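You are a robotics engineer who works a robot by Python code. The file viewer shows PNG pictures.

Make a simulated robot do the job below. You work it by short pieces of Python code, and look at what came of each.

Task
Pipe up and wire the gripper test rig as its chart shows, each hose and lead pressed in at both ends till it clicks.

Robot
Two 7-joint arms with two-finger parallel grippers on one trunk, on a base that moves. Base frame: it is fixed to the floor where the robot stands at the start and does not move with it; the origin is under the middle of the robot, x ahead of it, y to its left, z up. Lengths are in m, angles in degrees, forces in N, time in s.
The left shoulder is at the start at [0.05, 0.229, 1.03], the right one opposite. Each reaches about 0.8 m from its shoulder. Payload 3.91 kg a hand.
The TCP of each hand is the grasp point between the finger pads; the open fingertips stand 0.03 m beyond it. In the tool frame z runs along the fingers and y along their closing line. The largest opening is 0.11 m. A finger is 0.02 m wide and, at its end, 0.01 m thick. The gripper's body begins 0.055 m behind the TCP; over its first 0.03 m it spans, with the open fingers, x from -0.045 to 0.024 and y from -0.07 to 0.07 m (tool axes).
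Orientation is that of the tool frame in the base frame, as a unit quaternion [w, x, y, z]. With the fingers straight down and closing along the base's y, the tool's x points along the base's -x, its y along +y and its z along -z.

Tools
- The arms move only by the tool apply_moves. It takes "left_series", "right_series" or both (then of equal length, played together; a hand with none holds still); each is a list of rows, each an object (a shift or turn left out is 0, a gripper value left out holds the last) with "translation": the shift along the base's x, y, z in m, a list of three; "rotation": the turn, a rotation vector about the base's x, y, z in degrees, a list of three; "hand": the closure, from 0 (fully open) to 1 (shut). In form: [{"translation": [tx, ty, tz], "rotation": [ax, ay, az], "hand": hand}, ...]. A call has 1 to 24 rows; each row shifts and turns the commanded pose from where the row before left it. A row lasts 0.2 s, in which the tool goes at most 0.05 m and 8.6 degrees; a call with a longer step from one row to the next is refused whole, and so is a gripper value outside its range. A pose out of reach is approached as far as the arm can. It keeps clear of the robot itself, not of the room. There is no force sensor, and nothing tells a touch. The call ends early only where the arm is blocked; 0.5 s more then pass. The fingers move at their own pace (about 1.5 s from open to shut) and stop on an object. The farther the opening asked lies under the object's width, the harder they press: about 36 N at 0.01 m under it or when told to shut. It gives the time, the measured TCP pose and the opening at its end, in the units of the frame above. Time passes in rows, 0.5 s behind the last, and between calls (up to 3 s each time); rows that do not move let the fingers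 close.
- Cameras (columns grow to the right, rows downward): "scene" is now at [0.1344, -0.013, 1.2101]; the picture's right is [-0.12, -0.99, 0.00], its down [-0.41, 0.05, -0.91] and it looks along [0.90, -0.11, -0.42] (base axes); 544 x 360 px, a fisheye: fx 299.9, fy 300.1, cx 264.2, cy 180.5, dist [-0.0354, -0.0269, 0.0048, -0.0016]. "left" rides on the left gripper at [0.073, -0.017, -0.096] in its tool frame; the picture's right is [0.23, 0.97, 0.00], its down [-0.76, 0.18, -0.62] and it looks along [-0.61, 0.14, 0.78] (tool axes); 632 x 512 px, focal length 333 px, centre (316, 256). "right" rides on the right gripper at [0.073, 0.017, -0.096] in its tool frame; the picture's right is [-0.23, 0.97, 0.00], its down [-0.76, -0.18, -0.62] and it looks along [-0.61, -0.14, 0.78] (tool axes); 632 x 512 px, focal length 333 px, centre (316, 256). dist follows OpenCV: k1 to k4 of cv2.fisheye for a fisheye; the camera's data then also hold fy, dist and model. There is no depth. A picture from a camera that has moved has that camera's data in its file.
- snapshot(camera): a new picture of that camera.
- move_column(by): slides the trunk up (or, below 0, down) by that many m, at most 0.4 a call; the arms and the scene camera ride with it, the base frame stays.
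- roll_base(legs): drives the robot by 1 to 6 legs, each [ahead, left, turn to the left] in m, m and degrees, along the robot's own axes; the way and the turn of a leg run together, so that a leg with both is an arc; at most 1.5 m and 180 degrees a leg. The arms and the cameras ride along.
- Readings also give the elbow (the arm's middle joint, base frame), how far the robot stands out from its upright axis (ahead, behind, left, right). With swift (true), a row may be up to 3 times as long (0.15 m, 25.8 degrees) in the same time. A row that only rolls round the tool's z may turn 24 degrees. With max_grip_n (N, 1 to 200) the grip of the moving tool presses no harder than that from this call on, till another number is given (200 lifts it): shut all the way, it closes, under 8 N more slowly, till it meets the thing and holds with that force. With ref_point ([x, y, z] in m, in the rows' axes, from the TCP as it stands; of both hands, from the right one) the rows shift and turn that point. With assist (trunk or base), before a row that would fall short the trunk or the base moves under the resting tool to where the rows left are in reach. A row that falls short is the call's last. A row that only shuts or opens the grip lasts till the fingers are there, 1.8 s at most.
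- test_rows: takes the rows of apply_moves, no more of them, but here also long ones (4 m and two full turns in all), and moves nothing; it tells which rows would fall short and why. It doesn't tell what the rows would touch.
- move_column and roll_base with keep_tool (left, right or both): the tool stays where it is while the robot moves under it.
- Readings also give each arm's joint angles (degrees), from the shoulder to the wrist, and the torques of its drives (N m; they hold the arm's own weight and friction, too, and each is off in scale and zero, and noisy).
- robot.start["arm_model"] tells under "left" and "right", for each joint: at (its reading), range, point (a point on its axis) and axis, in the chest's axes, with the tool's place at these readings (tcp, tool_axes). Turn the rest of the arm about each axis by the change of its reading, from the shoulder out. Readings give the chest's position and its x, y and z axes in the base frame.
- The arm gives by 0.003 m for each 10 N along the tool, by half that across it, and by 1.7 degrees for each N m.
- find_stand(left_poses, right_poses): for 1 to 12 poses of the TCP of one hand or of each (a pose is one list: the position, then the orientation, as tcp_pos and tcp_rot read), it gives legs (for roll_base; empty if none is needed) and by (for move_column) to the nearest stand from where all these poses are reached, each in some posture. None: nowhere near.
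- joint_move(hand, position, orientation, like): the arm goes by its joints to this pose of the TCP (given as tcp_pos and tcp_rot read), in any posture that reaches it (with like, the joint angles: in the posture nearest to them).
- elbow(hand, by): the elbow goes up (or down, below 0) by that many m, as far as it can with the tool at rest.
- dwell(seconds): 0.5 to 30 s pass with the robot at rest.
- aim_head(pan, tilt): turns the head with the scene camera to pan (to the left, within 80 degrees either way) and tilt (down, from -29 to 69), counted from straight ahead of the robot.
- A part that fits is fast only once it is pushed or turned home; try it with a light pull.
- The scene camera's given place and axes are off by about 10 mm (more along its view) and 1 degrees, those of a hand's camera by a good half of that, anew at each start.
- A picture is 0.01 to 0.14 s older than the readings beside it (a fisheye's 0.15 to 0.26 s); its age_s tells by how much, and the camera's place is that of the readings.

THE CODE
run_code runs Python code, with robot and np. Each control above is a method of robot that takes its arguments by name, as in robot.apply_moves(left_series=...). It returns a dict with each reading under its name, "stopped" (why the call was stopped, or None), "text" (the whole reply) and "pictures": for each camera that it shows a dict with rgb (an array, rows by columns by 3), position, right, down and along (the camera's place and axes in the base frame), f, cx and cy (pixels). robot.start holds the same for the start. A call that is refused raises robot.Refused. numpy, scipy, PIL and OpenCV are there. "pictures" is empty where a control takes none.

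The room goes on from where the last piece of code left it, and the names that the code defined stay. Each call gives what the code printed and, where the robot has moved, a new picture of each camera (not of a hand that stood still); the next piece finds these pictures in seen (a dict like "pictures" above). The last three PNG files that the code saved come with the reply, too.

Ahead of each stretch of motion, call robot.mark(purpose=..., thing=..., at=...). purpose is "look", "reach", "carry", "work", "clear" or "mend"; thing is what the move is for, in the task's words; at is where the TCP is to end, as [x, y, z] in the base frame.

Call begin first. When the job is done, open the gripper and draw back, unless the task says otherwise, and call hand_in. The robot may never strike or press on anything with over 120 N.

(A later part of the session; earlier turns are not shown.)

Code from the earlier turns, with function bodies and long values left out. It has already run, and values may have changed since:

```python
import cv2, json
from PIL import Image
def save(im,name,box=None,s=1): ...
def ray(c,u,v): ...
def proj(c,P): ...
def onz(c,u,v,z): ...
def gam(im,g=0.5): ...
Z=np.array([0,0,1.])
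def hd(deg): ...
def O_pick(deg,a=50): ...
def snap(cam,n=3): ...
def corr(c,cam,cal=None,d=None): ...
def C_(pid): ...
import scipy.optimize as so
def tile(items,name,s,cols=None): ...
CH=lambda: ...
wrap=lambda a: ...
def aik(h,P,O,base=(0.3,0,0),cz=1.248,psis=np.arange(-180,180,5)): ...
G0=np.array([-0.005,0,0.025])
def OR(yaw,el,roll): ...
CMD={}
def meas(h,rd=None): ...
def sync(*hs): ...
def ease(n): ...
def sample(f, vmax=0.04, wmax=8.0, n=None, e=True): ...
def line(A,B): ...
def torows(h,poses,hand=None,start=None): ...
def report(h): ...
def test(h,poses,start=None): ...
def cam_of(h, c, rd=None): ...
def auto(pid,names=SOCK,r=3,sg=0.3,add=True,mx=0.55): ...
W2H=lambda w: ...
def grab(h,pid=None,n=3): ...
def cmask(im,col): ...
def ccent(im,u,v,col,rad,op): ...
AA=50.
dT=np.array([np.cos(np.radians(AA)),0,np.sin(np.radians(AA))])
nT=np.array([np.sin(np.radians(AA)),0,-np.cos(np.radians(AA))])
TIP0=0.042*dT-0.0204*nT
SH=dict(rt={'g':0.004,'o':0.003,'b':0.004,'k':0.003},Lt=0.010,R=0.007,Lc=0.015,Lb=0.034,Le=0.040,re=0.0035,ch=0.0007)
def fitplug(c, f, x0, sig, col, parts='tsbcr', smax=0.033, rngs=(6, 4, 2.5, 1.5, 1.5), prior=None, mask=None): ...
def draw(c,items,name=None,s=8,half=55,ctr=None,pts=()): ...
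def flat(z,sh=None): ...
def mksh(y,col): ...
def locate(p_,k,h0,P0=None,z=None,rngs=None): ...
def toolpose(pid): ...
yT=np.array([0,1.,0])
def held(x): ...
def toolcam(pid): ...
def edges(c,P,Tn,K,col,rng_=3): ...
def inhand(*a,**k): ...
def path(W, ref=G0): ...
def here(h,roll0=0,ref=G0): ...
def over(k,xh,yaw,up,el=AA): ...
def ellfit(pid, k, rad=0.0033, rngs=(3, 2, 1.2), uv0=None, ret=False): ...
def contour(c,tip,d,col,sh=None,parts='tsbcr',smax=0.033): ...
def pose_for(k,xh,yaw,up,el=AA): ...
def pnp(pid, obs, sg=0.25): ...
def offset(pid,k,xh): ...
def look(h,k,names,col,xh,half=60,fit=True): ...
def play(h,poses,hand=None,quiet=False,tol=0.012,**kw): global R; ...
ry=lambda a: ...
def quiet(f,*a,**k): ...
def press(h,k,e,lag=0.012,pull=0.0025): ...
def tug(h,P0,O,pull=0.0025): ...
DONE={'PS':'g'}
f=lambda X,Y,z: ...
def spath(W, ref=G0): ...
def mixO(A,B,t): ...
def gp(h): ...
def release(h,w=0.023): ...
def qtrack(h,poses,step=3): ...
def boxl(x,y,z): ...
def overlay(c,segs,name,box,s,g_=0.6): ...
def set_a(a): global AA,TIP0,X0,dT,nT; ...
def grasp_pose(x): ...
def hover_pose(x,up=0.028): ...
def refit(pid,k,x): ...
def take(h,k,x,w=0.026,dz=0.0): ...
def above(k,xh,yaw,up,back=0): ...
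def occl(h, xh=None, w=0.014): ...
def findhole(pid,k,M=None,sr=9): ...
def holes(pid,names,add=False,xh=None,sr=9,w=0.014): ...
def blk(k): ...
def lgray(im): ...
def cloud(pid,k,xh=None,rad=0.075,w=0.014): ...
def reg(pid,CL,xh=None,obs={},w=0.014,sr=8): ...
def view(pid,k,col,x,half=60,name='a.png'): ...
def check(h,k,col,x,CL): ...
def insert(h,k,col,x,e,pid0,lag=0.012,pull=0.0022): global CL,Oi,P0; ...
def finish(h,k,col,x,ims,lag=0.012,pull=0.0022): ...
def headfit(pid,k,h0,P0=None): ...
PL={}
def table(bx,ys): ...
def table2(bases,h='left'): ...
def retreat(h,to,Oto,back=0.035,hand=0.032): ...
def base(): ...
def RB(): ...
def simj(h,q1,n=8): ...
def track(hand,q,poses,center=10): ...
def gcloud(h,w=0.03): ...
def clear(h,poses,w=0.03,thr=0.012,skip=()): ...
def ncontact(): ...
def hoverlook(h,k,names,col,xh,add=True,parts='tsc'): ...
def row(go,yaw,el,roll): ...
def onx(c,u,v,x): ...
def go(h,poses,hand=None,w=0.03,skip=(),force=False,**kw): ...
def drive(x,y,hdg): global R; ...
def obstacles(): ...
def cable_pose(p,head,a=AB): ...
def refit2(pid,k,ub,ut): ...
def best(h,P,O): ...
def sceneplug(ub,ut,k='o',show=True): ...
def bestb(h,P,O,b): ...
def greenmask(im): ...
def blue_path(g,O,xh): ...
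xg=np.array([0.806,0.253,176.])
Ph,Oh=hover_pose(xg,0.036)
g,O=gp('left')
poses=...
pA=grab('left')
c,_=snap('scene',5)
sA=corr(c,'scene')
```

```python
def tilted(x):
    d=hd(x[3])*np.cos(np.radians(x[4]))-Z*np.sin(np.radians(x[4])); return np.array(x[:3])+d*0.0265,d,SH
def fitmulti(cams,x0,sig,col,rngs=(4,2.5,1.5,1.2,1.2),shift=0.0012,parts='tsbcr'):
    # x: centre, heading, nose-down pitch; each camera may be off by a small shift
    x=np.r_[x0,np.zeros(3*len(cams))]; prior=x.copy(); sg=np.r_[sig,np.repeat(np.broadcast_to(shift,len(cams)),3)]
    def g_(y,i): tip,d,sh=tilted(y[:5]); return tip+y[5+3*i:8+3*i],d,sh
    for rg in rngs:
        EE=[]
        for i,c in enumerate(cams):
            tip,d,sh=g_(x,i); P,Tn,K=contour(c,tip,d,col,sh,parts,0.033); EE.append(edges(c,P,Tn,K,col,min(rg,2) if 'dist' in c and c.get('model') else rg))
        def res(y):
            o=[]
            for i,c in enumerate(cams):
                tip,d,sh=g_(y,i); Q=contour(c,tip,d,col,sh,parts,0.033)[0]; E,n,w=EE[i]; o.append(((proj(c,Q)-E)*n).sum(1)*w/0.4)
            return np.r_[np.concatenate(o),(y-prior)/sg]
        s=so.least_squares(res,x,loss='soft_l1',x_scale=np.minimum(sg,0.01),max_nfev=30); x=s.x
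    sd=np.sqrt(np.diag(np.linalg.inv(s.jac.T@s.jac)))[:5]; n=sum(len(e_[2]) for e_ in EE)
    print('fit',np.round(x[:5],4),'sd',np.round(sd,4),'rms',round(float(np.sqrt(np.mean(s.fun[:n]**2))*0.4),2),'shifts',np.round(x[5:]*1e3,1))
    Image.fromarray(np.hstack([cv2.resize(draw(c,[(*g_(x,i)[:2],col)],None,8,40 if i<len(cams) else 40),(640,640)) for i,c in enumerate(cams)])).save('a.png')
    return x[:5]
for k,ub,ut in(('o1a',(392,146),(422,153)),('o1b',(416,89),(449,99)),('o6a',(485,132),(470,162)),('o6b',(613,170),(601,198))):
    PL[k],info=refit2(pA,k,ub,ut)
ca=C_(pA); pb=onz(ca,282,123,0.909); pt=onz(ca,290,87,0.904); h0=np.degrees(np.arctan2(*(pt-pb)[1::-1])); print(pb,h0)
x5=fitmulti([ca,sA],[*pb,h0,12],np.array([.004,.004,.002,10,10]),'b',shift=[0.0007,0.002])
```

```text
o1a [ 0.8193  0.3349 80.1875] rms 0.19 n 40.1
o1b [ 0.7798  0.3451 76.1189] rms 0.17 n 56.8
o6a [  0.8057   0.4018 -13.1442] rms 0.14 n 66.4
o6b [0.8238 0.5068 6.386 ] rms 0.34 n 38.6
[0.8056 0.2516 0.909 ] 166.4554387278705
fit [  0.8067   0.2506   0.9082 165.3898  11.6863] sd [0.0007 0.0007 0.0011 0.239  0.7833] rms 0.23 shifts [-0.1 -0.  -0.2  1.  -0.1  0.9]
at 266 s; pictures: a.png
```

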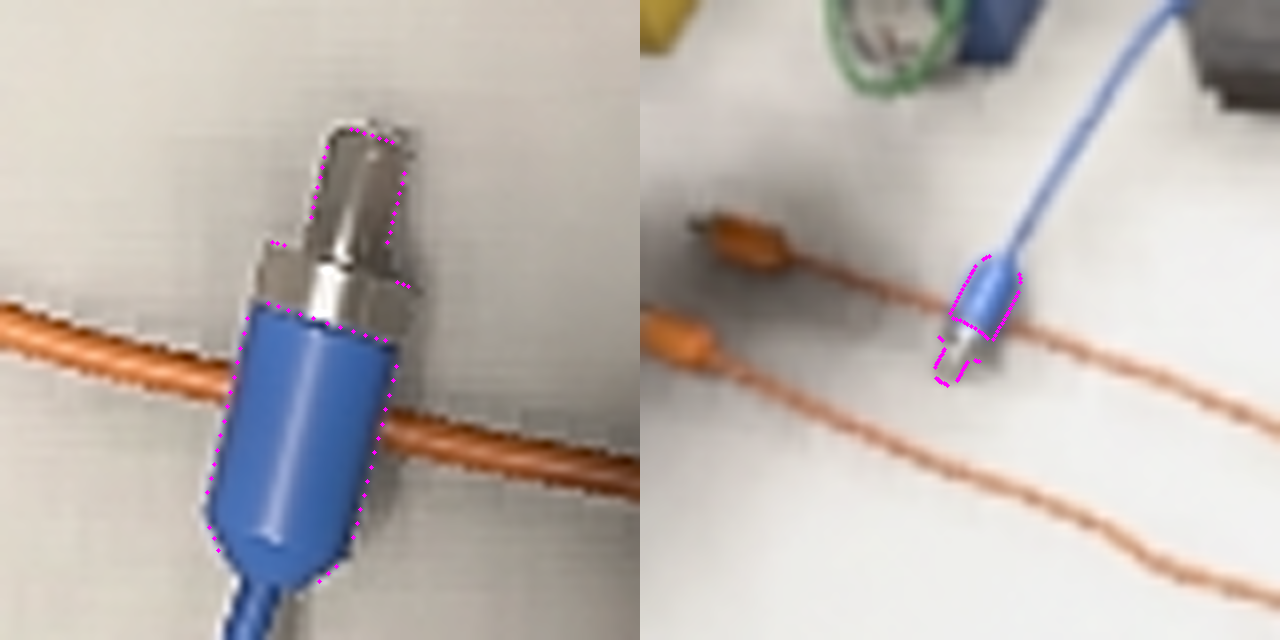

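```python
def grasp5(x5):
    O=O_pick(x5[3],AA-x5[4]); return tilted(x5)[0]-O@TIP0,O
set_a(43); P,O=grasp5(x5); clear('left',[(P,O)],0.026,thr=0.02); Ph=P+O@G0+[0,0,0.03]; g,O_=gp('left')
poses=sample(spath([(g,O_),(Ph+[-0.002,0.003,0.035],mixO(O_,O,0.85)),(Ph,O)]),0.04); print(robot.test_rows(left_series=torows('left',poses+[(P,O)]))['text'])
robot.mark(purpose='reach',thing='other plug of the blue hose',at=P.tolist())
go('left',poses,w=0.028)
pB=grab('left'); c,_=snap('scene',5); sB=corr(c,'scene')
x5b=fitmulti([C_(pB),sB],x5,np.array([.003,.003,.001,8,4]),'b',shift=[0.0007,0.002])
```

```text
near: {('fing', 'table'): (4.1, 0)} of 1
every row is in reach
q [66, 76, -73, 89, 95, -106, 23] [74, 70, -91, 79, 98, -103, 20] max err 0.0
near: {} of 6
left t 267.6 tcp [0.815  0.2462 0.9629] err mm [-1.6 -1.8 -0. ] deg [-0.   -0.1   0.18] w 0.0282 q [50, 67, -57, 79, 87, -112, 20] 
fit [  0.8051   0.2495   0.908  165.4281  10.7658] sd [0.0008 0.0007 0.0007 0.1723 0.638 ] rms 0.3 shifts [-0.3 -0.1 -0.2  2.3  0.7  0.4]
at 268 s; pictures: scene, left, a.png
```

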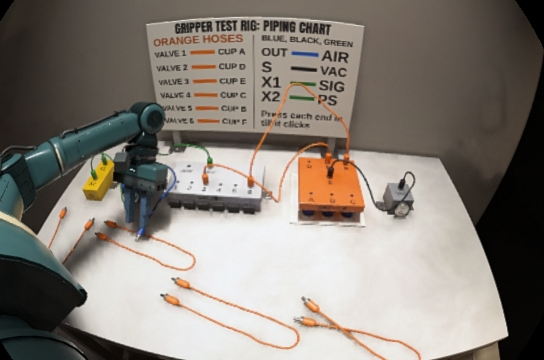

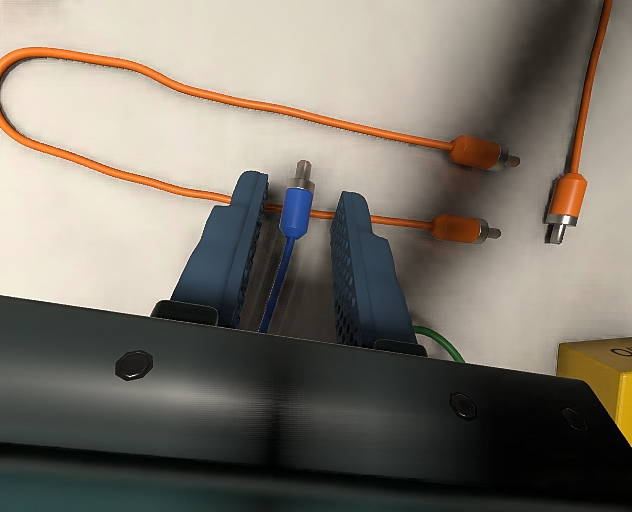

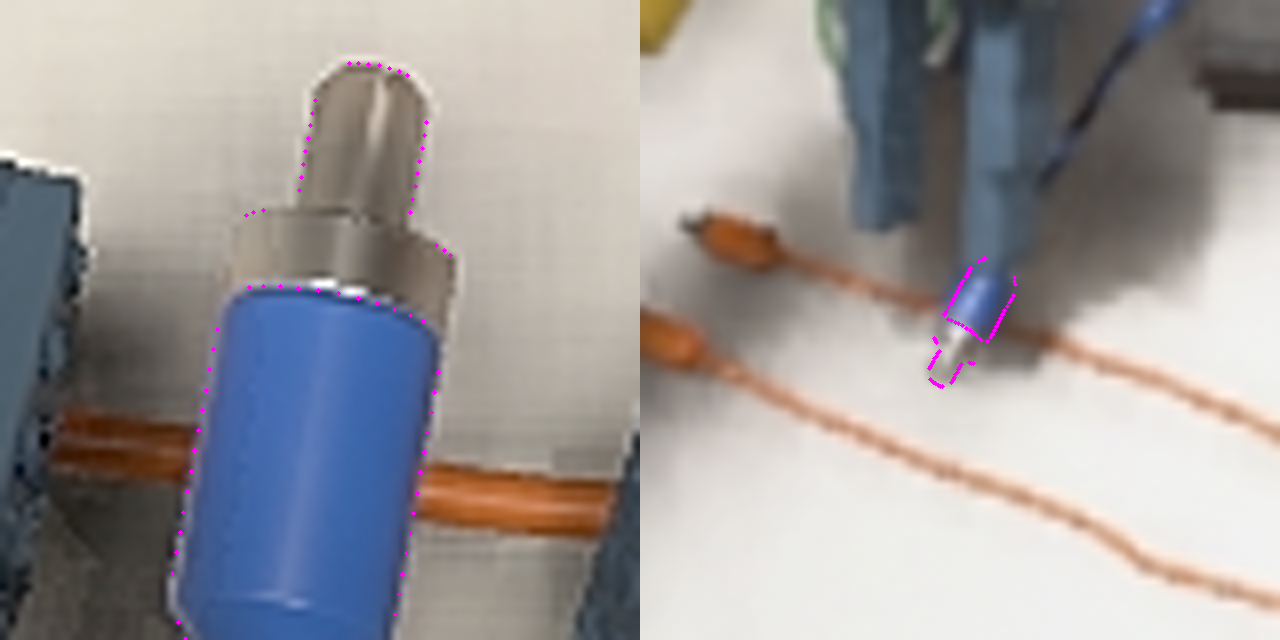

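```python
x5=np.r_[x5b[:4],11.2]; P,O=grasp5(x5); off=toolpose(pB)[0]-CMD['left'][0]; print(off)
poses=sample(line(CMD['left'],(P-off*[1,1,0]+[0,0,0.0007],O)),0.013)
play('left',poses+[poses[-1]],hand=[W2H(0.026)]*len(poses)+[W2H(0.003)])
pid=grab('left'); Pt,Ot=toolpose(pid); tip,d,_=tilted(x5); tt=Ot.T@(tip-Pt); dt=Ot.T@d
x0=np.array([tt@dT,tt@yT,tt@nT,np.degrees(np.arctan2(dt@yT,dt@dT)),np.degrees(np.arctan2(dt@nT,dt@dT))]); print(x0)
xh=inhand(pid,'b',x0*[1,0,1,0,1],sig=(.003,.001,.0005,1,1.0),parts='tsc',rngs=(5,3,2,1.2)); tip,d,_=held(xh); draw(toolcam(pid),[(tip,d,'b',SH,'tsc')],'a.png',7,55); print(X0)
```

```text
[-0.0011 -0.0018 -0.0004]
left t 269.5 tcp [0.8162 0.2477 0.934 ] err mm [-0.2 -1.   0.7] deg [-0.16  0.3   0.05] w 0.0125 q [48, 65, -58, 76, 85, -110, 18] 
[ 0.0424 -0.0008 -0.0227  0.0663 -0.2512]
l117 in hand d,y,n mm [ 41.18  -0.02 -22.68] yaw,pitch [-0.51 -0.61] rms 0.16 39.0
[ 0.0416  0.     -0.0221  0.      0.    ]
at 270 s; pictures: scene, left, a.png
```

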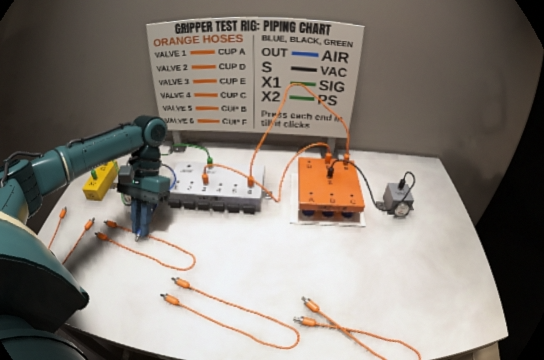

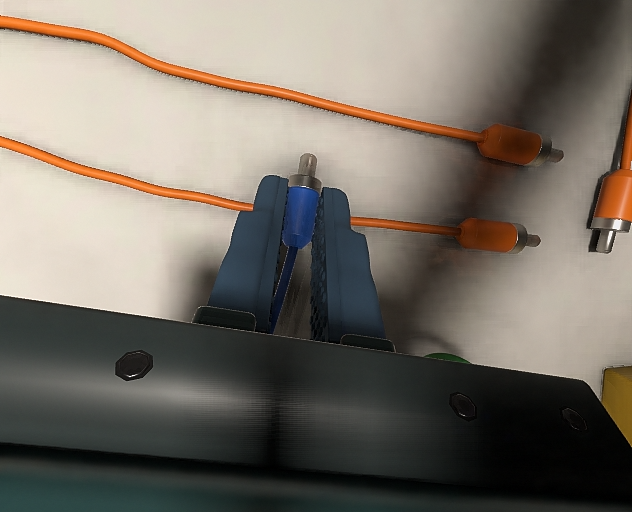

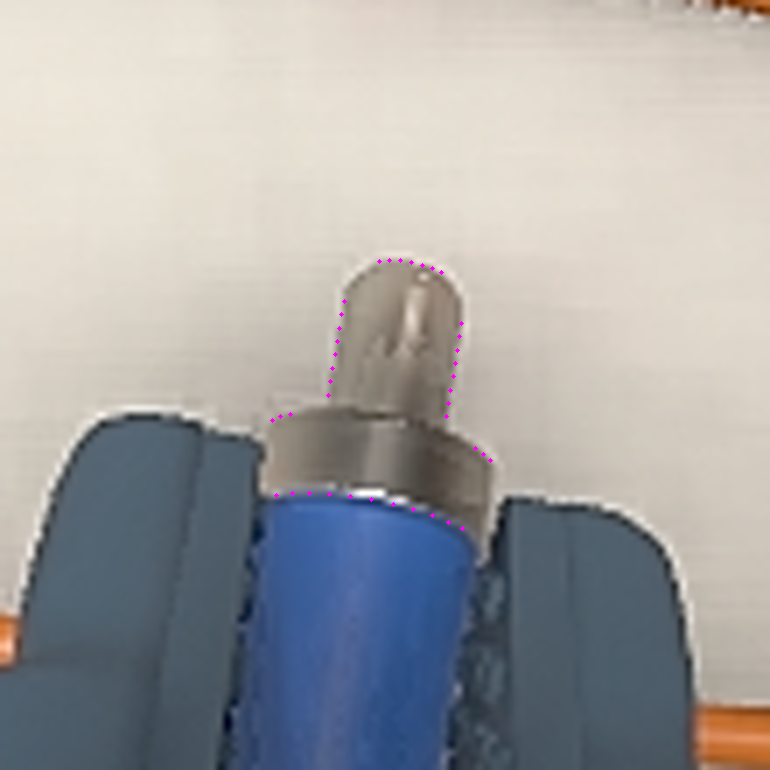

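```python
g,O=gp('left'); YA=-12
g1_,O1=above('AIR',xh,YA,0.03,0.015); g2_,O2=above('AIR',xh,YA,0.004)
poses=sample(spath([(g,O),(g+[0,-0.003,0.05],mixO(O,O2,0.06)),(np.array([0.85,0.215,1.03]),mixO(O,O2,0.5)),(np.array([0.93,0.19,1.04]),mixO(O,O2,0.93)),(g1_,O1),(g2_,O2)]),0.04)
print(len(poses)); clear('left',[(poses[-1][0]-[0,0,0.015],poses[-1][1])],0.023)
robot.mark(purpose='carry',thing='blue hose plug to AIR',at=poses[-1][0].tolist())
go('left',poses[:-2],w=0.0125)
pid=grab('left'); ob=holes(pid,['AIR','V1','V2'],False,xh); c,_=snap('scene',2); save(gam(c['rgb'],0.8),'b.png',(60,90,280,270),5)
```

```text
14
near: {('fing', 'V'): (2.4, 0)} of 1
q [73, 88, -73, 111, 82, -81, 35] [56, 85, -69, 109, 48, -46, 54] max err 0.0
near: {} of 12
left t 272.4 tcp [0.9403 0.1873 1.0353] err mm [-0.4 -2.2  0.1] deg [ 0.11 -0.02 -0.05] w 0.0124 q [40, 84, -52, 109, 48, -48, 52] 
l118 AIR:d[0.3, 0.5] sc1.00 rms0.11 n36; V1:d[-1.2, 2.8] sc0.43 rms0.30 n12; V2:none
at 272 s; pictures: scene, left, b.png
```

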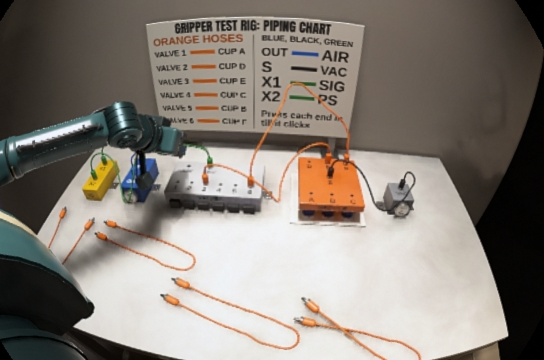

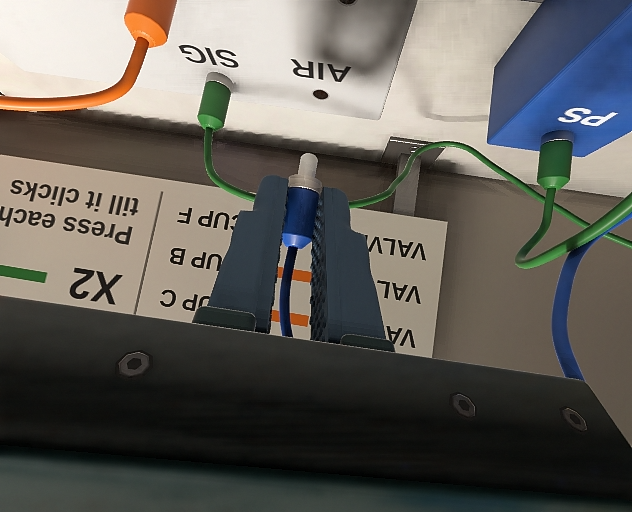

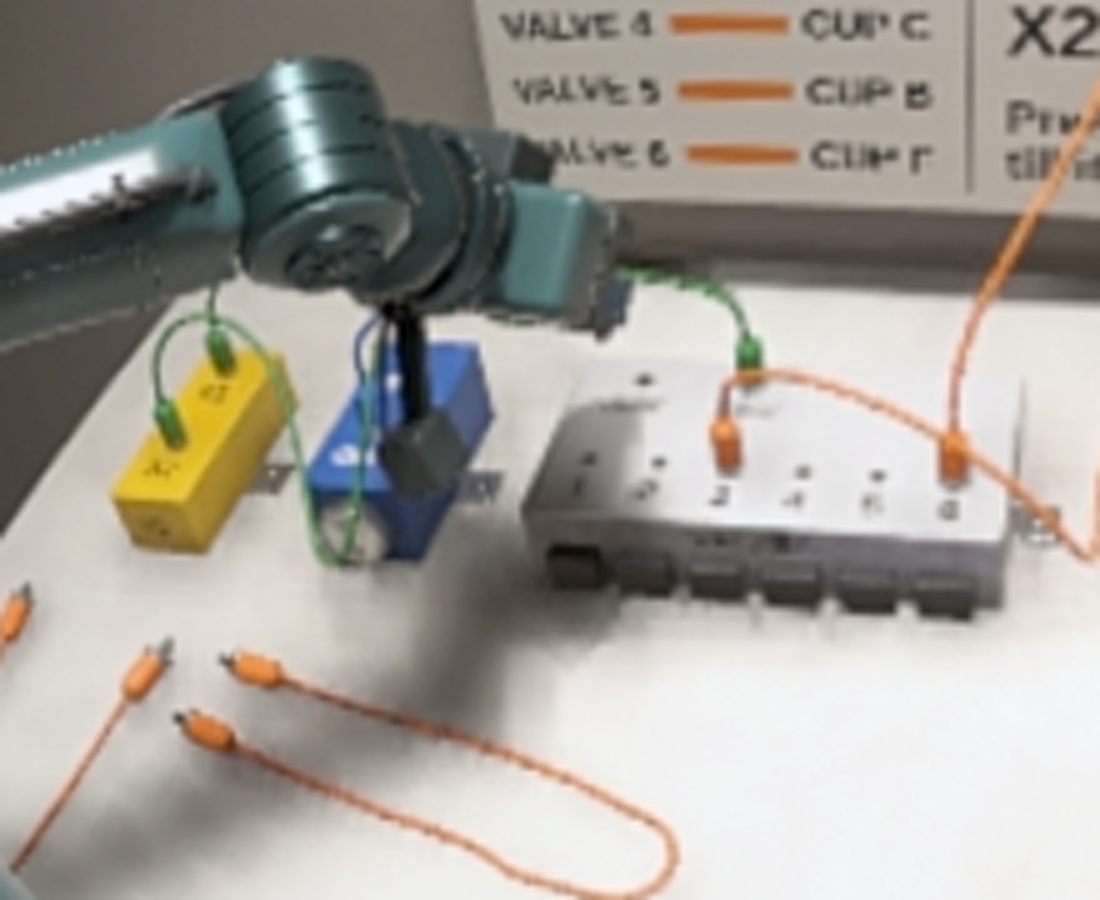

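```python
play('left',[(p+[0.0005,0.002,0],o) for p,o in poses[-2:]])
pid,x,e=hoverlook('left','AIR',['AIR','V1','V2','V4'],'b',xh)
```

```text
left t 273.2 tcp [0.974  0.184  0.9895] err mm [ 1.1 -1.8 -0.2] deg [ 0.17  0.04 -0.2 ] w 0.0124 q [42, 77, -58, 99, 41, -42, 53] 
l119 in hand d,y,n mm [ 41.04   0.18 -22.66] yaw,pitch [ 0.04 -0.59] rms 0.25 37.0
l119 AIR:d[0.4, -0.7] sc0.75 rms0.25 n36; V1:d[1.5, -1.7] sc0.84 rms0.30 n36; V2:d[0.8, -1.7] sc0.77 rms0.33 n36; V4:none
dp [ 0.3 -0.3  0.2] {'AIR': [0.1, -0.0], 'V1': [-0.1, 0.0], 'V2': [-0.0, -0.0]}
tip-hole mm [2.17 0.24 3.99] tool-cmd [ 1.63 -2.06 -0.15] axis [ 0.01   0.002 -1.   ]
at 273 s; pictures: scene, left, a.png
```

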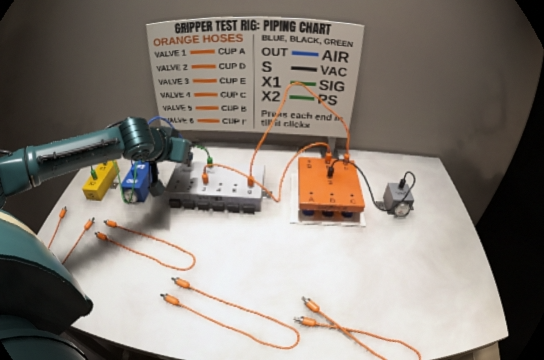

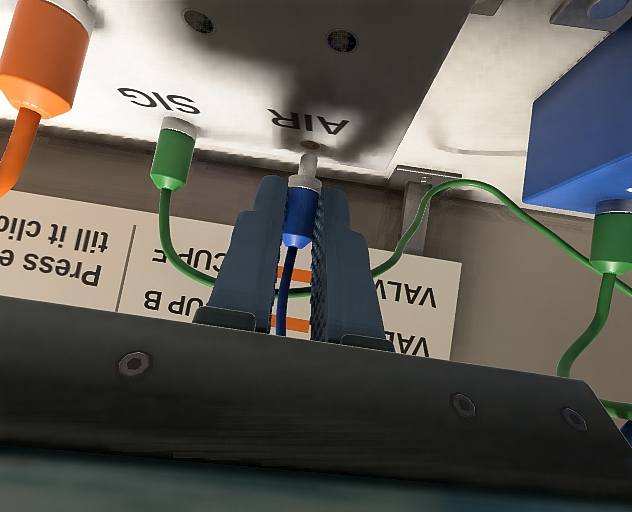

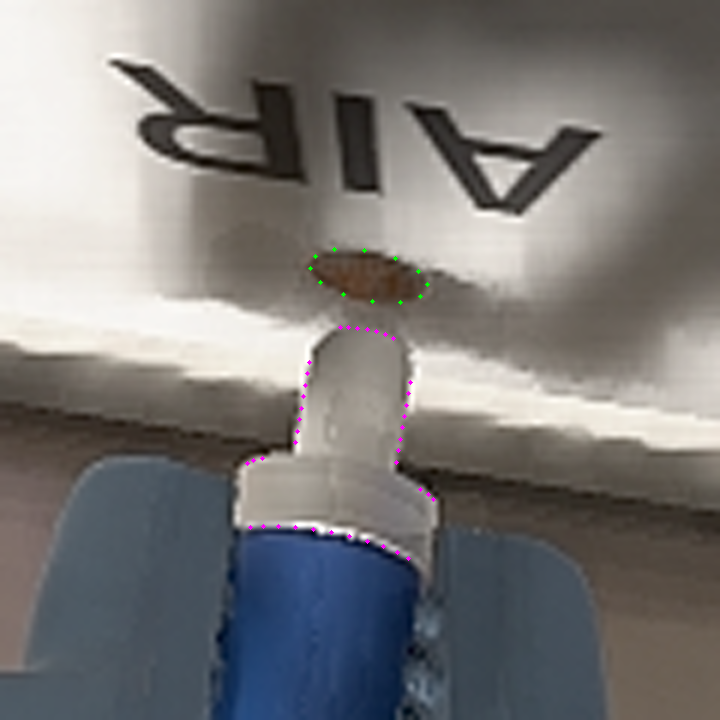

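```python
ok=insert('left','AIR','b',x,e,pid,lag=0.011,pull=0.002); print(ok,DONE)
```

```text
left t 274.3 tcp [0.9727 0.1839 0.9823] err mm [ 1.9 -1.6  2.1] deg [ 0.15 -0.52 -0.04] w 0.0124 q [41, 77, -58, 99, 39, -41, 55] 
reg [-0.6 -0.2 -0.1] [-0.02 -0.07 -0.02] n 985/1117 rms 0.25
slip -0.08 tip-hole mm [-0.11 -0.06 -2.97] tool-cmd [ 1.26 -2.11  2.16] axis [ 0.017  0.003 -1.   ]
left t 275.2 tcp [0.9726 0.1825 0.9744] err mm [ 1.8 -3.   9.9] deg [-0.12 -1.45 -0.09] w 0.0124 q [40, 76, -58, 98, 37, -39, 56] 
[0.38, 4.74, 0.82, 0.78, 1.09, -0.56, 0.0]
reg [ 0.  -0.  -0.4] [-0.06 -0.04  0.03] n 845/1029 rms 0.25
slip -0.11 tip-hole mm [  0.27  -0.12 -10.78] tool-cmd [ 1.45 -2.03  9.9 ] axis [ 0.022 -0.001 -1.   ]
left t 275.8 tcp [0.9729 0.1824 0.9746] err mm [ 2.1 -3.1 -2.9] deg [ 0.06 -0.05 -0.24] w 0.0124 q [40, 76, -58, 99, 38, -40, 55] 
[8.52, 8.88, 8.14, 2.24, -0.08, 0.39, 0.0]
reg [-0.2  0.3  0.4] [-0.01 -0.03  0.05] n 844/1029 rms 0.24
slip -0.11 tip-hole mm [  0.23  -0.14 -10.82] tool-cmd [ 1.82 -2.1  -2.91] axis [ 0.012  0.    -1.   ]
HOLDS
True {'PS': 'g', 'X2': 'g', 'F': 'o', 'V6': 'o', 'VAC': 'k', 'S': 'k', 'V3': 'o', 'E': 'o', 'SIG': 'g', 'X1': 'g', 'OUT': 'b', 'AIR': 'b'}
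at 276 s; pictures: scene, left, a.png
```

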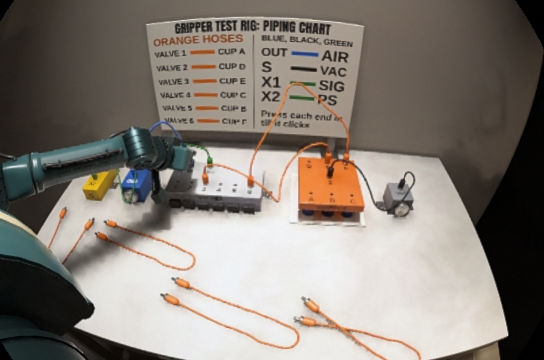

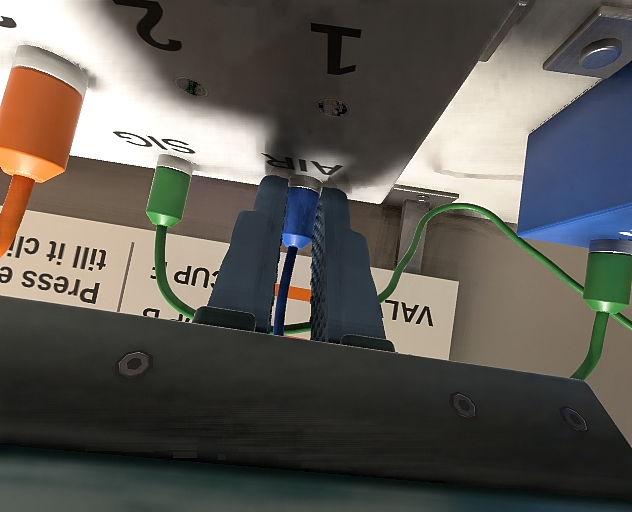

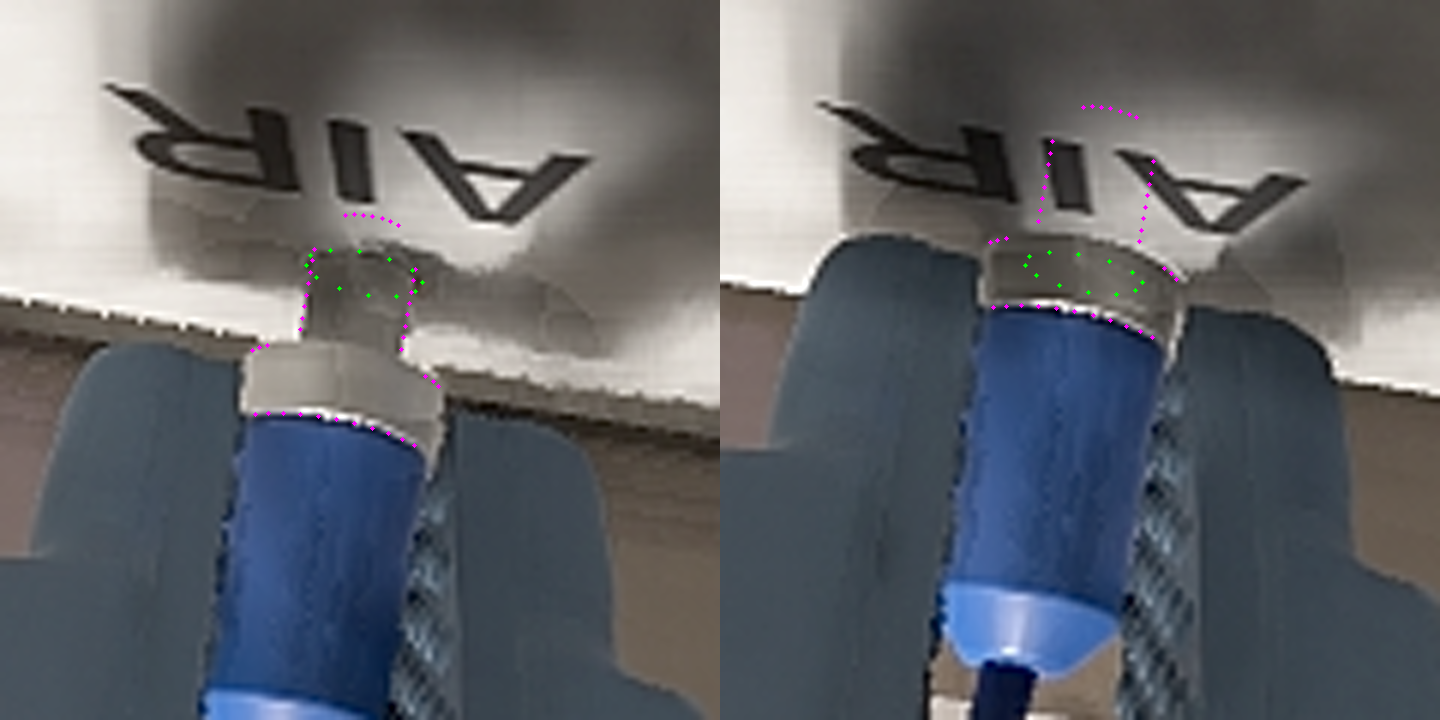

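```python
c,_=snap('scene',8); cs=corr(c,'scene'); save(gam(c['rgb'],0.8),'a.png',(190,75,370,235),7)
def orangemask(im):
    im=im.astype(float); return (im[...,0]>im[...,1]*1.35+5)&(im[...,0]>im[...,2]*1.9+5)
def epi(cs,uv,views,mask=orangemask,zr=(0.90,1.2)):
    p,d=ray(cs,*uv); res={}
    for p_ in views:
        c=C_(p_); M=mask(c['rgb']); hits=[]
        for z in np.arange(*zr,0.001):
            Q=p+d*(z-p[2])/d[2]
            if (Q-c['position'])@c['along']<0.02: continue
            a,b=proj(c,Q)
            if 0<=a<631 and 0<=b<511 and M[int(round(b)),int(round(a))]: hits.append(z)
        gr=np.split(np.array(hits),np.where(np.diff(hits)>0.0025)[0]+1) if hits else []
        res[p_]=[np.round(p+d*(g_.mean()-p[2])/d[2],3).tolist() for g_ in gr]
    return res
tile([(gam(C_(p_)['rgb'],0.8),(0,0,632,400)) for p_ in('l94','l95','l118',pA)],'b.png',1.1,2)
```

```text
at 276 s; pictures: a.png, b.png
```

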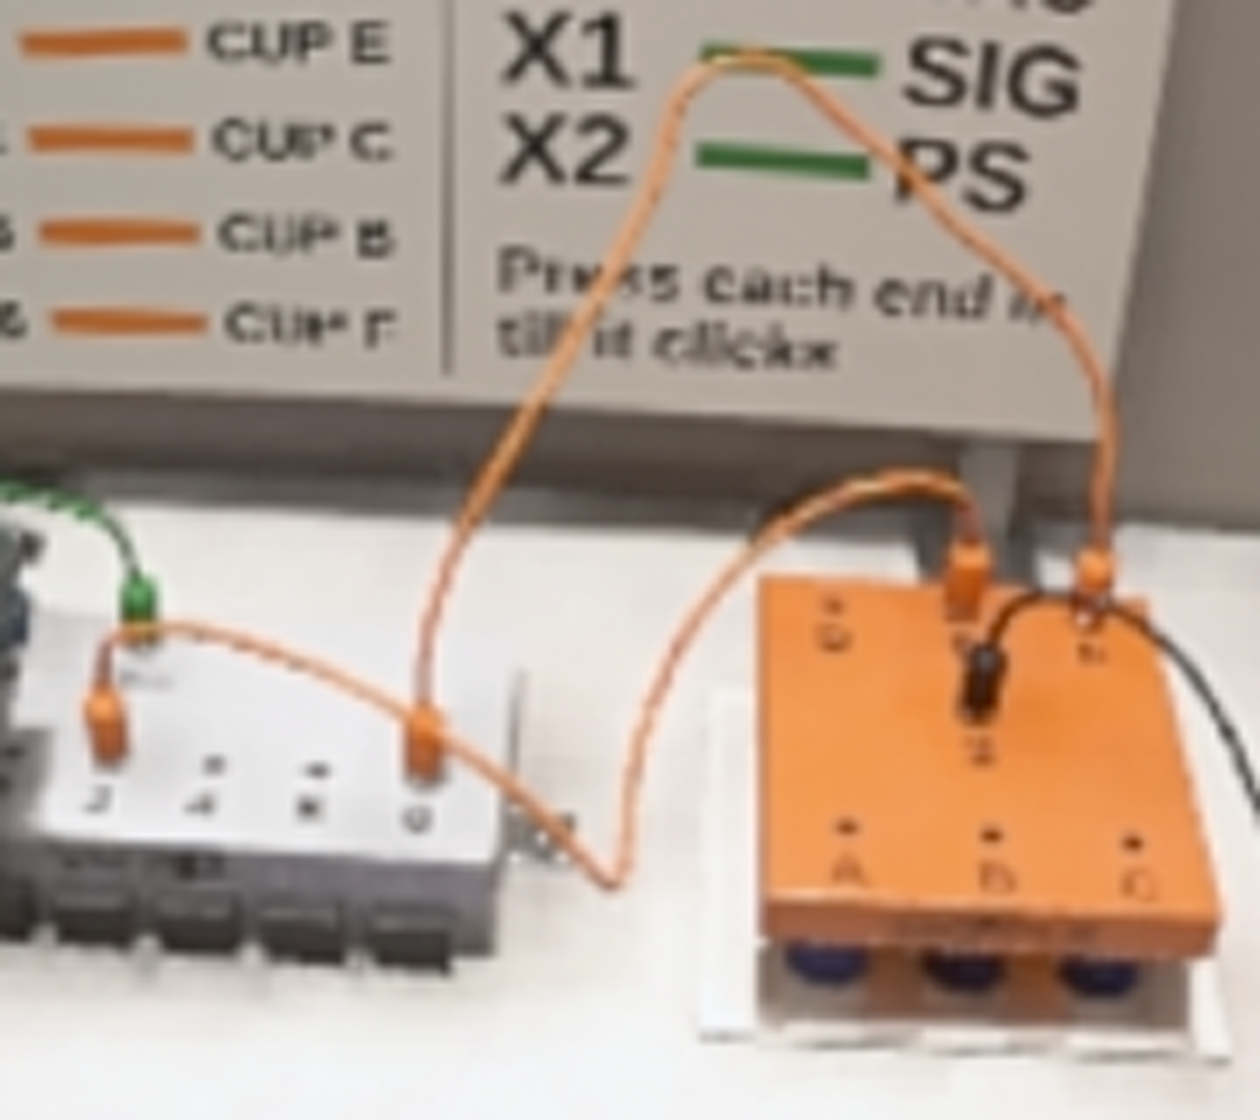

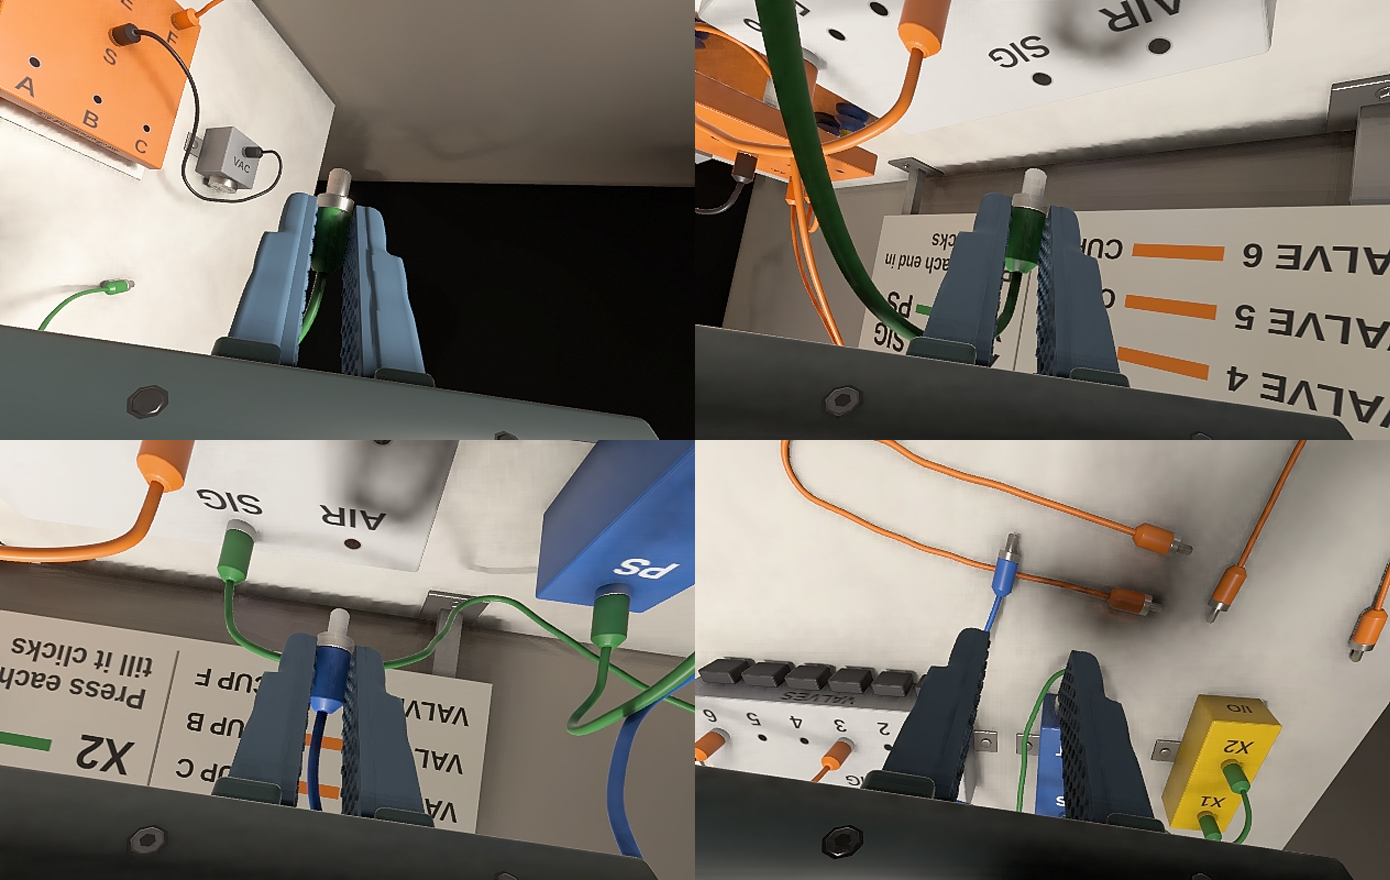

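```python
for U,V in[(160,628),(215,634),(280,655),(345,685),(480,765),(550,825),(612,885),(632,770),(670,655),(760,545),(850,490),(920,475)]:
    print((U,V),epi(cs,(190+U/7-.43,75+V/7-.43),['l95','l110','l118','l96'],zr=(0.90,1.06)))
```

```text
(160, 628) {'l95': [[0.927, 0.099, 1.003], [0.907, 0.094, 1.019]], 'l110': [[0.941, 0.103, 0.992], [0.931, 0.101, 1.0]], 'l118': [[0.935, 0.101, 0.997]], 'l96': [[0.929, 0.1, 1.002], [0.915, 0.096, 1.012]]}
(215, 634) {'l95': [[0.944, 0.087, 0.988], [0.932, 0.084, 0.998], [0.911, 0.079, 1.014]], 'l110': [[0.951, 0.088, 0.983]], 'l118': [[0.968, 0.092, 0.97]], 'l96': [[0.949, 0.088, 0.984], [0.932, 0.084, 0.997], [0.929, 0.083, 1.0], [0.924, 0.082, 1.004], [0.918, 0.08, 1.009]]}
(280, 655) {'l95': [[0.955, 0.069, 0.972], [0.931, 0.064, 0.991], [0.911, 0.06, 1.007]], 'l110': [[0.964, 0.07, 0.965], [0.943, 0.066, 0.982]], 'l118': [[0.993, 0.076, 0.942]], 'l96': [[0.956, 0.069, 0.971], [0.937, 0.065, 0.986], [0.925, 0.063, 0.996]]}
(345, 685) {'l95': [[0.97, 0.05, 0.948], [0.937, 0.045, 0.975], [0.91, 0.041, 0.997]], 'l110': [[0.977, 0.052, 0.942]], 'l118': [[1.021, 0.058, 0.907]], 'l96': [[0.97, 0.05, 0.948], [0.933, 0.045, 0.978]]}
(480, 765) {'l95': [[0.941, 0.004, 0.942], [0.912, 0.002, 0.966]], 'l110': [], 'l118': [], 'l96': [[0.979, 0.007, 0.908], [0.933, 0.003, 0.949], [0.921, 0.002, 0.959]]}
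(550, 825) {'l95': [[0.909, -0.02, 0.946]], 'l110': [], 'l118': [], 'l96': []}
(612, 885) {'l95': [[0.9, -0.04, 0.93]], 'l110': [], 'l118': [], 'l96': []}
(632, 770) {'l95': [[0.957, -0.045, 0.928], [0.92, -0.044, 0.961]], 'l110': [], 'l118': [], 'l96': [[0.94, -0.045, 0.942]]}
(670, 655) {'l95': [[1.008, -0.057, 0.937], [0.985, -0.056, 0.955], [0.944, -0.054, 0.987]], 'l110': [[1.046, -0.059, 0.907]], 'l118': [], 'l96': [[1.016, -0.058, 0.93], [0.971, -0.056, 0.966], [0.949, -0.055, 0.983]]}
(760, 545) {'l95': [[0.978, -0.082, 1.006]], 'l110': [[1.054, -0.089, 0.953]], 'l118': [[1.106, -0.094, 0.916]], 'l96': [[1.031, -0.087, 0.968], [0.987, -0.083, 0.999], [0.979, -0.082, 1.005], [0.971, -0.081, 1.01], [0.957, -0.08, 1.02]]}
(850, 490) {'l95': [[0.994, -0.111, 1.017]], 'l110': [], 'l118': [], 'l96': [[1.025, -0.115, 0.997], [0.989, -0.11, 1.021], [0.979, -0.109, 1.028]]}
(920, 475) {'l95': [[1.003, -0.134, 1.019]], 'l110': [], 'l118': [], 'l96': [[1.024, -0.138, 1.005], [0.998, -0.133, 1.022], [0.985, -0.131, 1.03]]}
at 276 s; pictures: none, as the robot has not moved
```

```python
CMD['left']=(CMD['left'][0]+[0.0005,-0.0015,0],CMD['left'][1])
PL['o1a'],info=refit('l117','o1a',PL['o1a']); PL['o1b'],info=refit('l117','o1b',PL['o1b'])
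xg=PL['o1a'].copy(); set_a(45); Ph,Oh=hover_pose(xg); g,O=gp('left')
poses=sample(spath([(g,O),(g-O[:,2]*0.055+[0,0,0.006],O),(np.array([0.89,0.215,1.06]),mixO(O,Oh,0.2)),(np.array([0.825,0.30,1.03]),mixO(O,Oh,0.7)),(Ph+[0,0.0,0.03],mixO(O,Oh,0.97)),(Ph,Oh)]),0.04)
print(len(poses)); qtrack('left',poses,2); clear('left',poses+[grasp_pose(xg)],0.03); print(robot.test_rows(left_series=torows('left',poses+[grasp_pose(xg)]))['text']); print(best('left',*grasp_pose(xg)))
```

```text
o1a [ 0.8191  0.3337 79.8993] rms 0.32 n 56.8
o1b [ 0.7797  0.3437 75.9373] rms 0.23 n 51.7
18
([38, 87, -55, 112, 40, -43, 60], 0.0)
([42, 95, -50, 119, 61, -54, 37], 0.0)
([41, 98, -45, 120, 71, -64, 19], 0.0)
([37, 98, -41, 119, 75, -73, 5], 0.0)
([30, 98, -34, 118, 74, -82, -8], 0.0)
([18, 95, -24, 117, 70, -91, -19], 0.0)
([18, 87, -24, 116, 60, -102, -31], 0.0)
([31, 83, -45, 113, 49, -106, -41], 0.0)
([42, 78, -66, 108, 42, -105, -43], 0.0)
([42, 78, -66, 108, 42, -105, -43], 0.0)
near: {('fing', 'plugAIR'): (9.0, 0), ('fing', 'table'): (0.3, 18)} of 19
every row is in reach
[  13   -2   34  105  -50  -93 -124   21  -10]
at 276 s; pictures: scene, a.png
```

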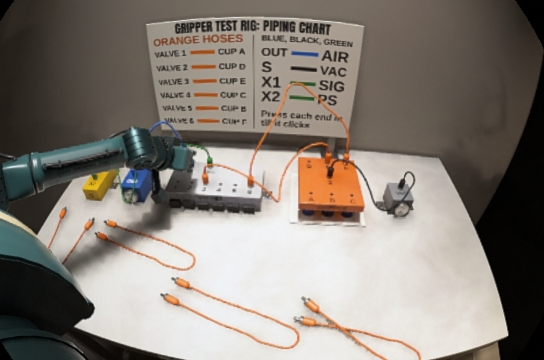

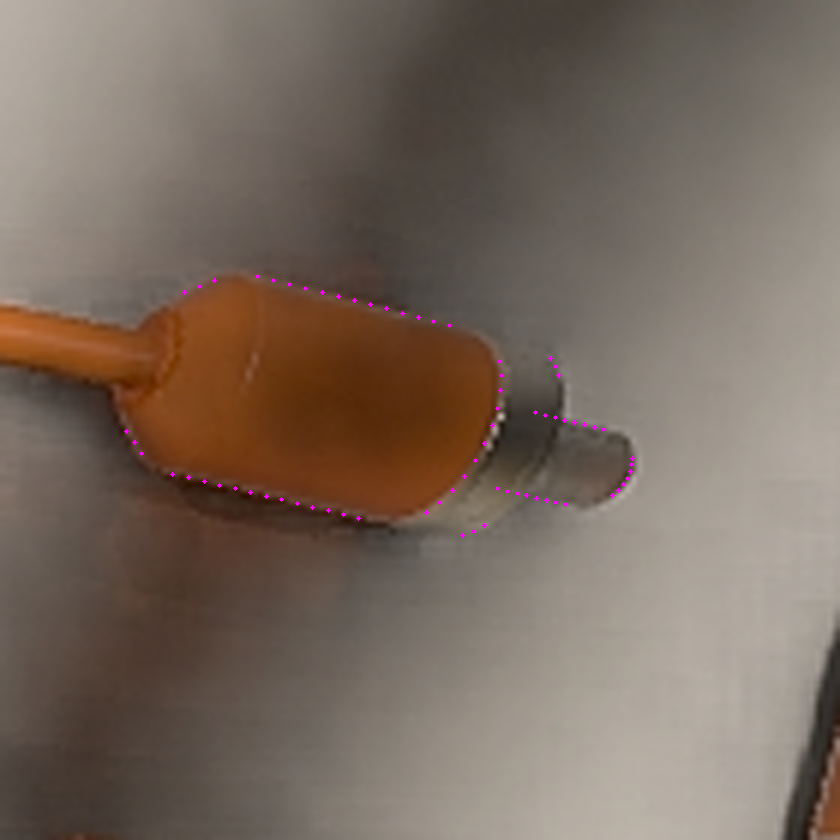

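```python
release('left')
robot.mark(purpose='reach',thing='plug of an orange hose (for valve 2 to cup D)',at=grasp_pose(xg)[0].tolist())
play('left',poses,hand=[None,None]+[W2H(0.03)]*(len(poses)-2))
pid=grab('left'); xg,info=refit(pid,'o1a',xg); off=toolpose(pid)[0]-CMD['left'][0]; print(off)
```

```text
left t 280.7 tcp [0.8174 0.3176 0.9532] err mm [ 1.  -0.8 -1.4] deg [-0.27  0.06 -0.16] w 0.0303 q [34, 76, -56, 108, 40, -105, -45] 
o1a [ 0.8189  0.3349 80.3275] rms 0.19 n 72.0
[ 0.0007 -0.0003 -0.0006]
at 281 s; pictures: scene, left, a.png
```

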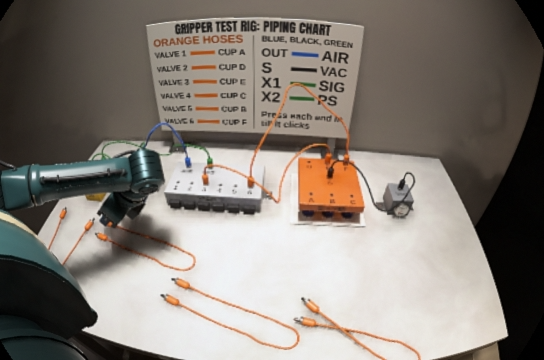

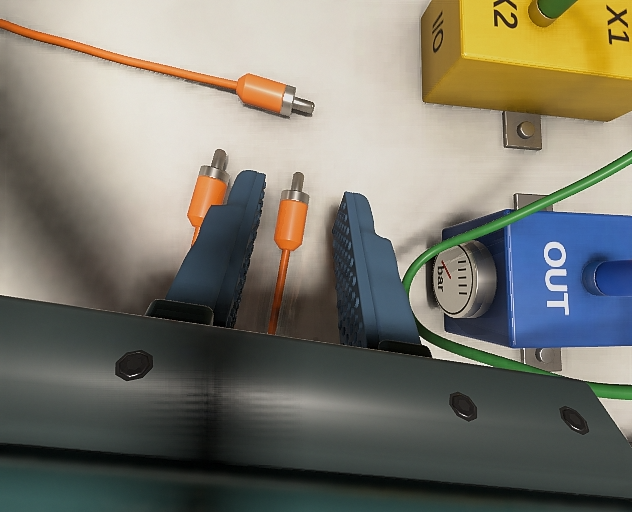

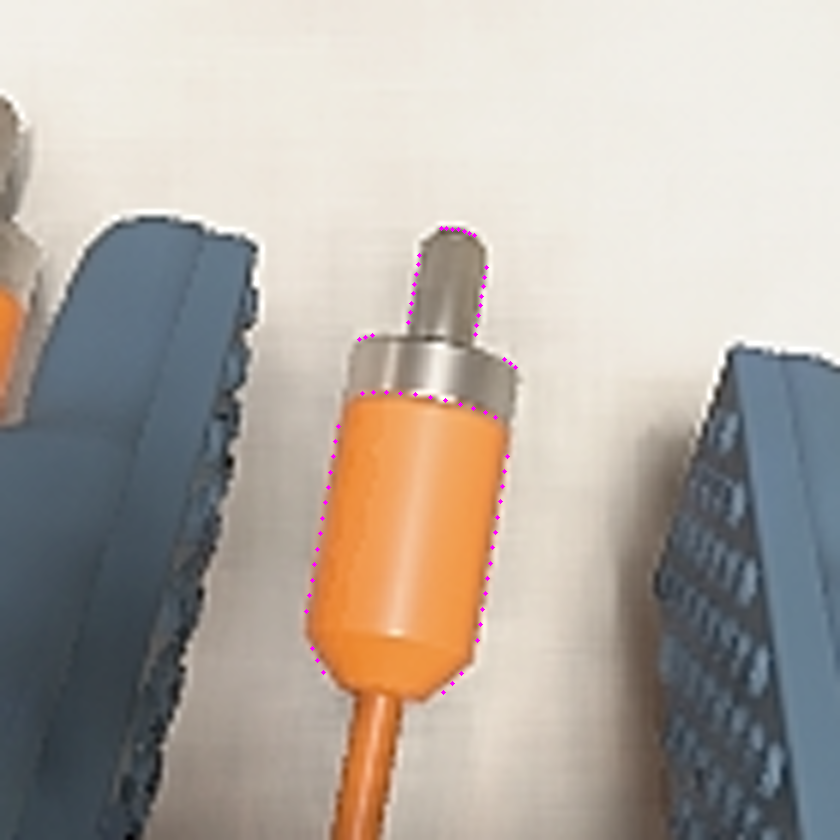

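```python
xh=take('left','o1a',xg,dz=0.001); print(xh,ncontact()); xh[2]=0.5*(xh[2]+ncontact())
def carry(K,yaw,via,xh,lift=0.05,back=0.012,up=0.03):
    g,O=gp('left'); g1_,O1=above(K,xh,yaw,up,back); g2_,O2=above(K,xh,yaw,0.004)
    poses=sample(spath([(g,O),(g+[0,0,lift],mixO(O,O2,0.04))]+[(np.array(v[:3]),mixO(O,O2,v[3])) for v in via]+[(g1_,O1),(g2_,O2)]),0.04)
    print(len(poses)); qtrack('left',poses,3); clear('left',poses+[(poses[-1][0]-[0,0,0.015],poses[-1][1])],0.0125)
    print('wrist-shoulder',np.round(min(np.linalg.norm(p[0]-0.19*p[1][:,2]-(CH()+RB()@[0.05,0.229,0])) for p in poses),2))
    return poses
poses=carry('V2',-12,[(0.825,0.275,1.03,0.4),(0.875,0.185,1.035,0.9)],xh)
```

```text
left t 282.4 tcp [0.8159 0.3189 0.9275] err mm [-0.4 -0.7 -0.1] deg [ 0.05  0.02 -0.15] w 0.0123 q [32, 74, -58, 105, 38, -103, -44] 
l124 in hand d,y,n mm [ 42.2    0.07 -22.47] yaw,pitch [-0.1  -0.06] rms 0.14 40.0
nominal [ 42.1   0.  -21.6]
[ 0.0422  0.0001 -0.0225 -0.1034 -0.0624] -0.02268929650063132
18
([49, 85, -65, 112, 53, -102, -37], 0.0)
([54, 90, -59, 116, 66, -97, -21], 0.0)
([49, 95, -54, 120, 71, -83, -2], 0.0)
([45, 98, -53, 124, 69, -65, 20], 0.0)
([42, 96, -55, 126, 53, -53, 49], 0.0)
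([37, 81, -57, 113, 34, -48, 65], 0.0)
([37, 81, -57, 113, 34, -48, 65], 0.0)
near: {('fing', 'plugV3'): (10.8, 18), ('fing', 'V'): (2.9, 18)} of 19
wrist-shoulder 0.31
at 282 s; pictures: scene, left, a.png
```

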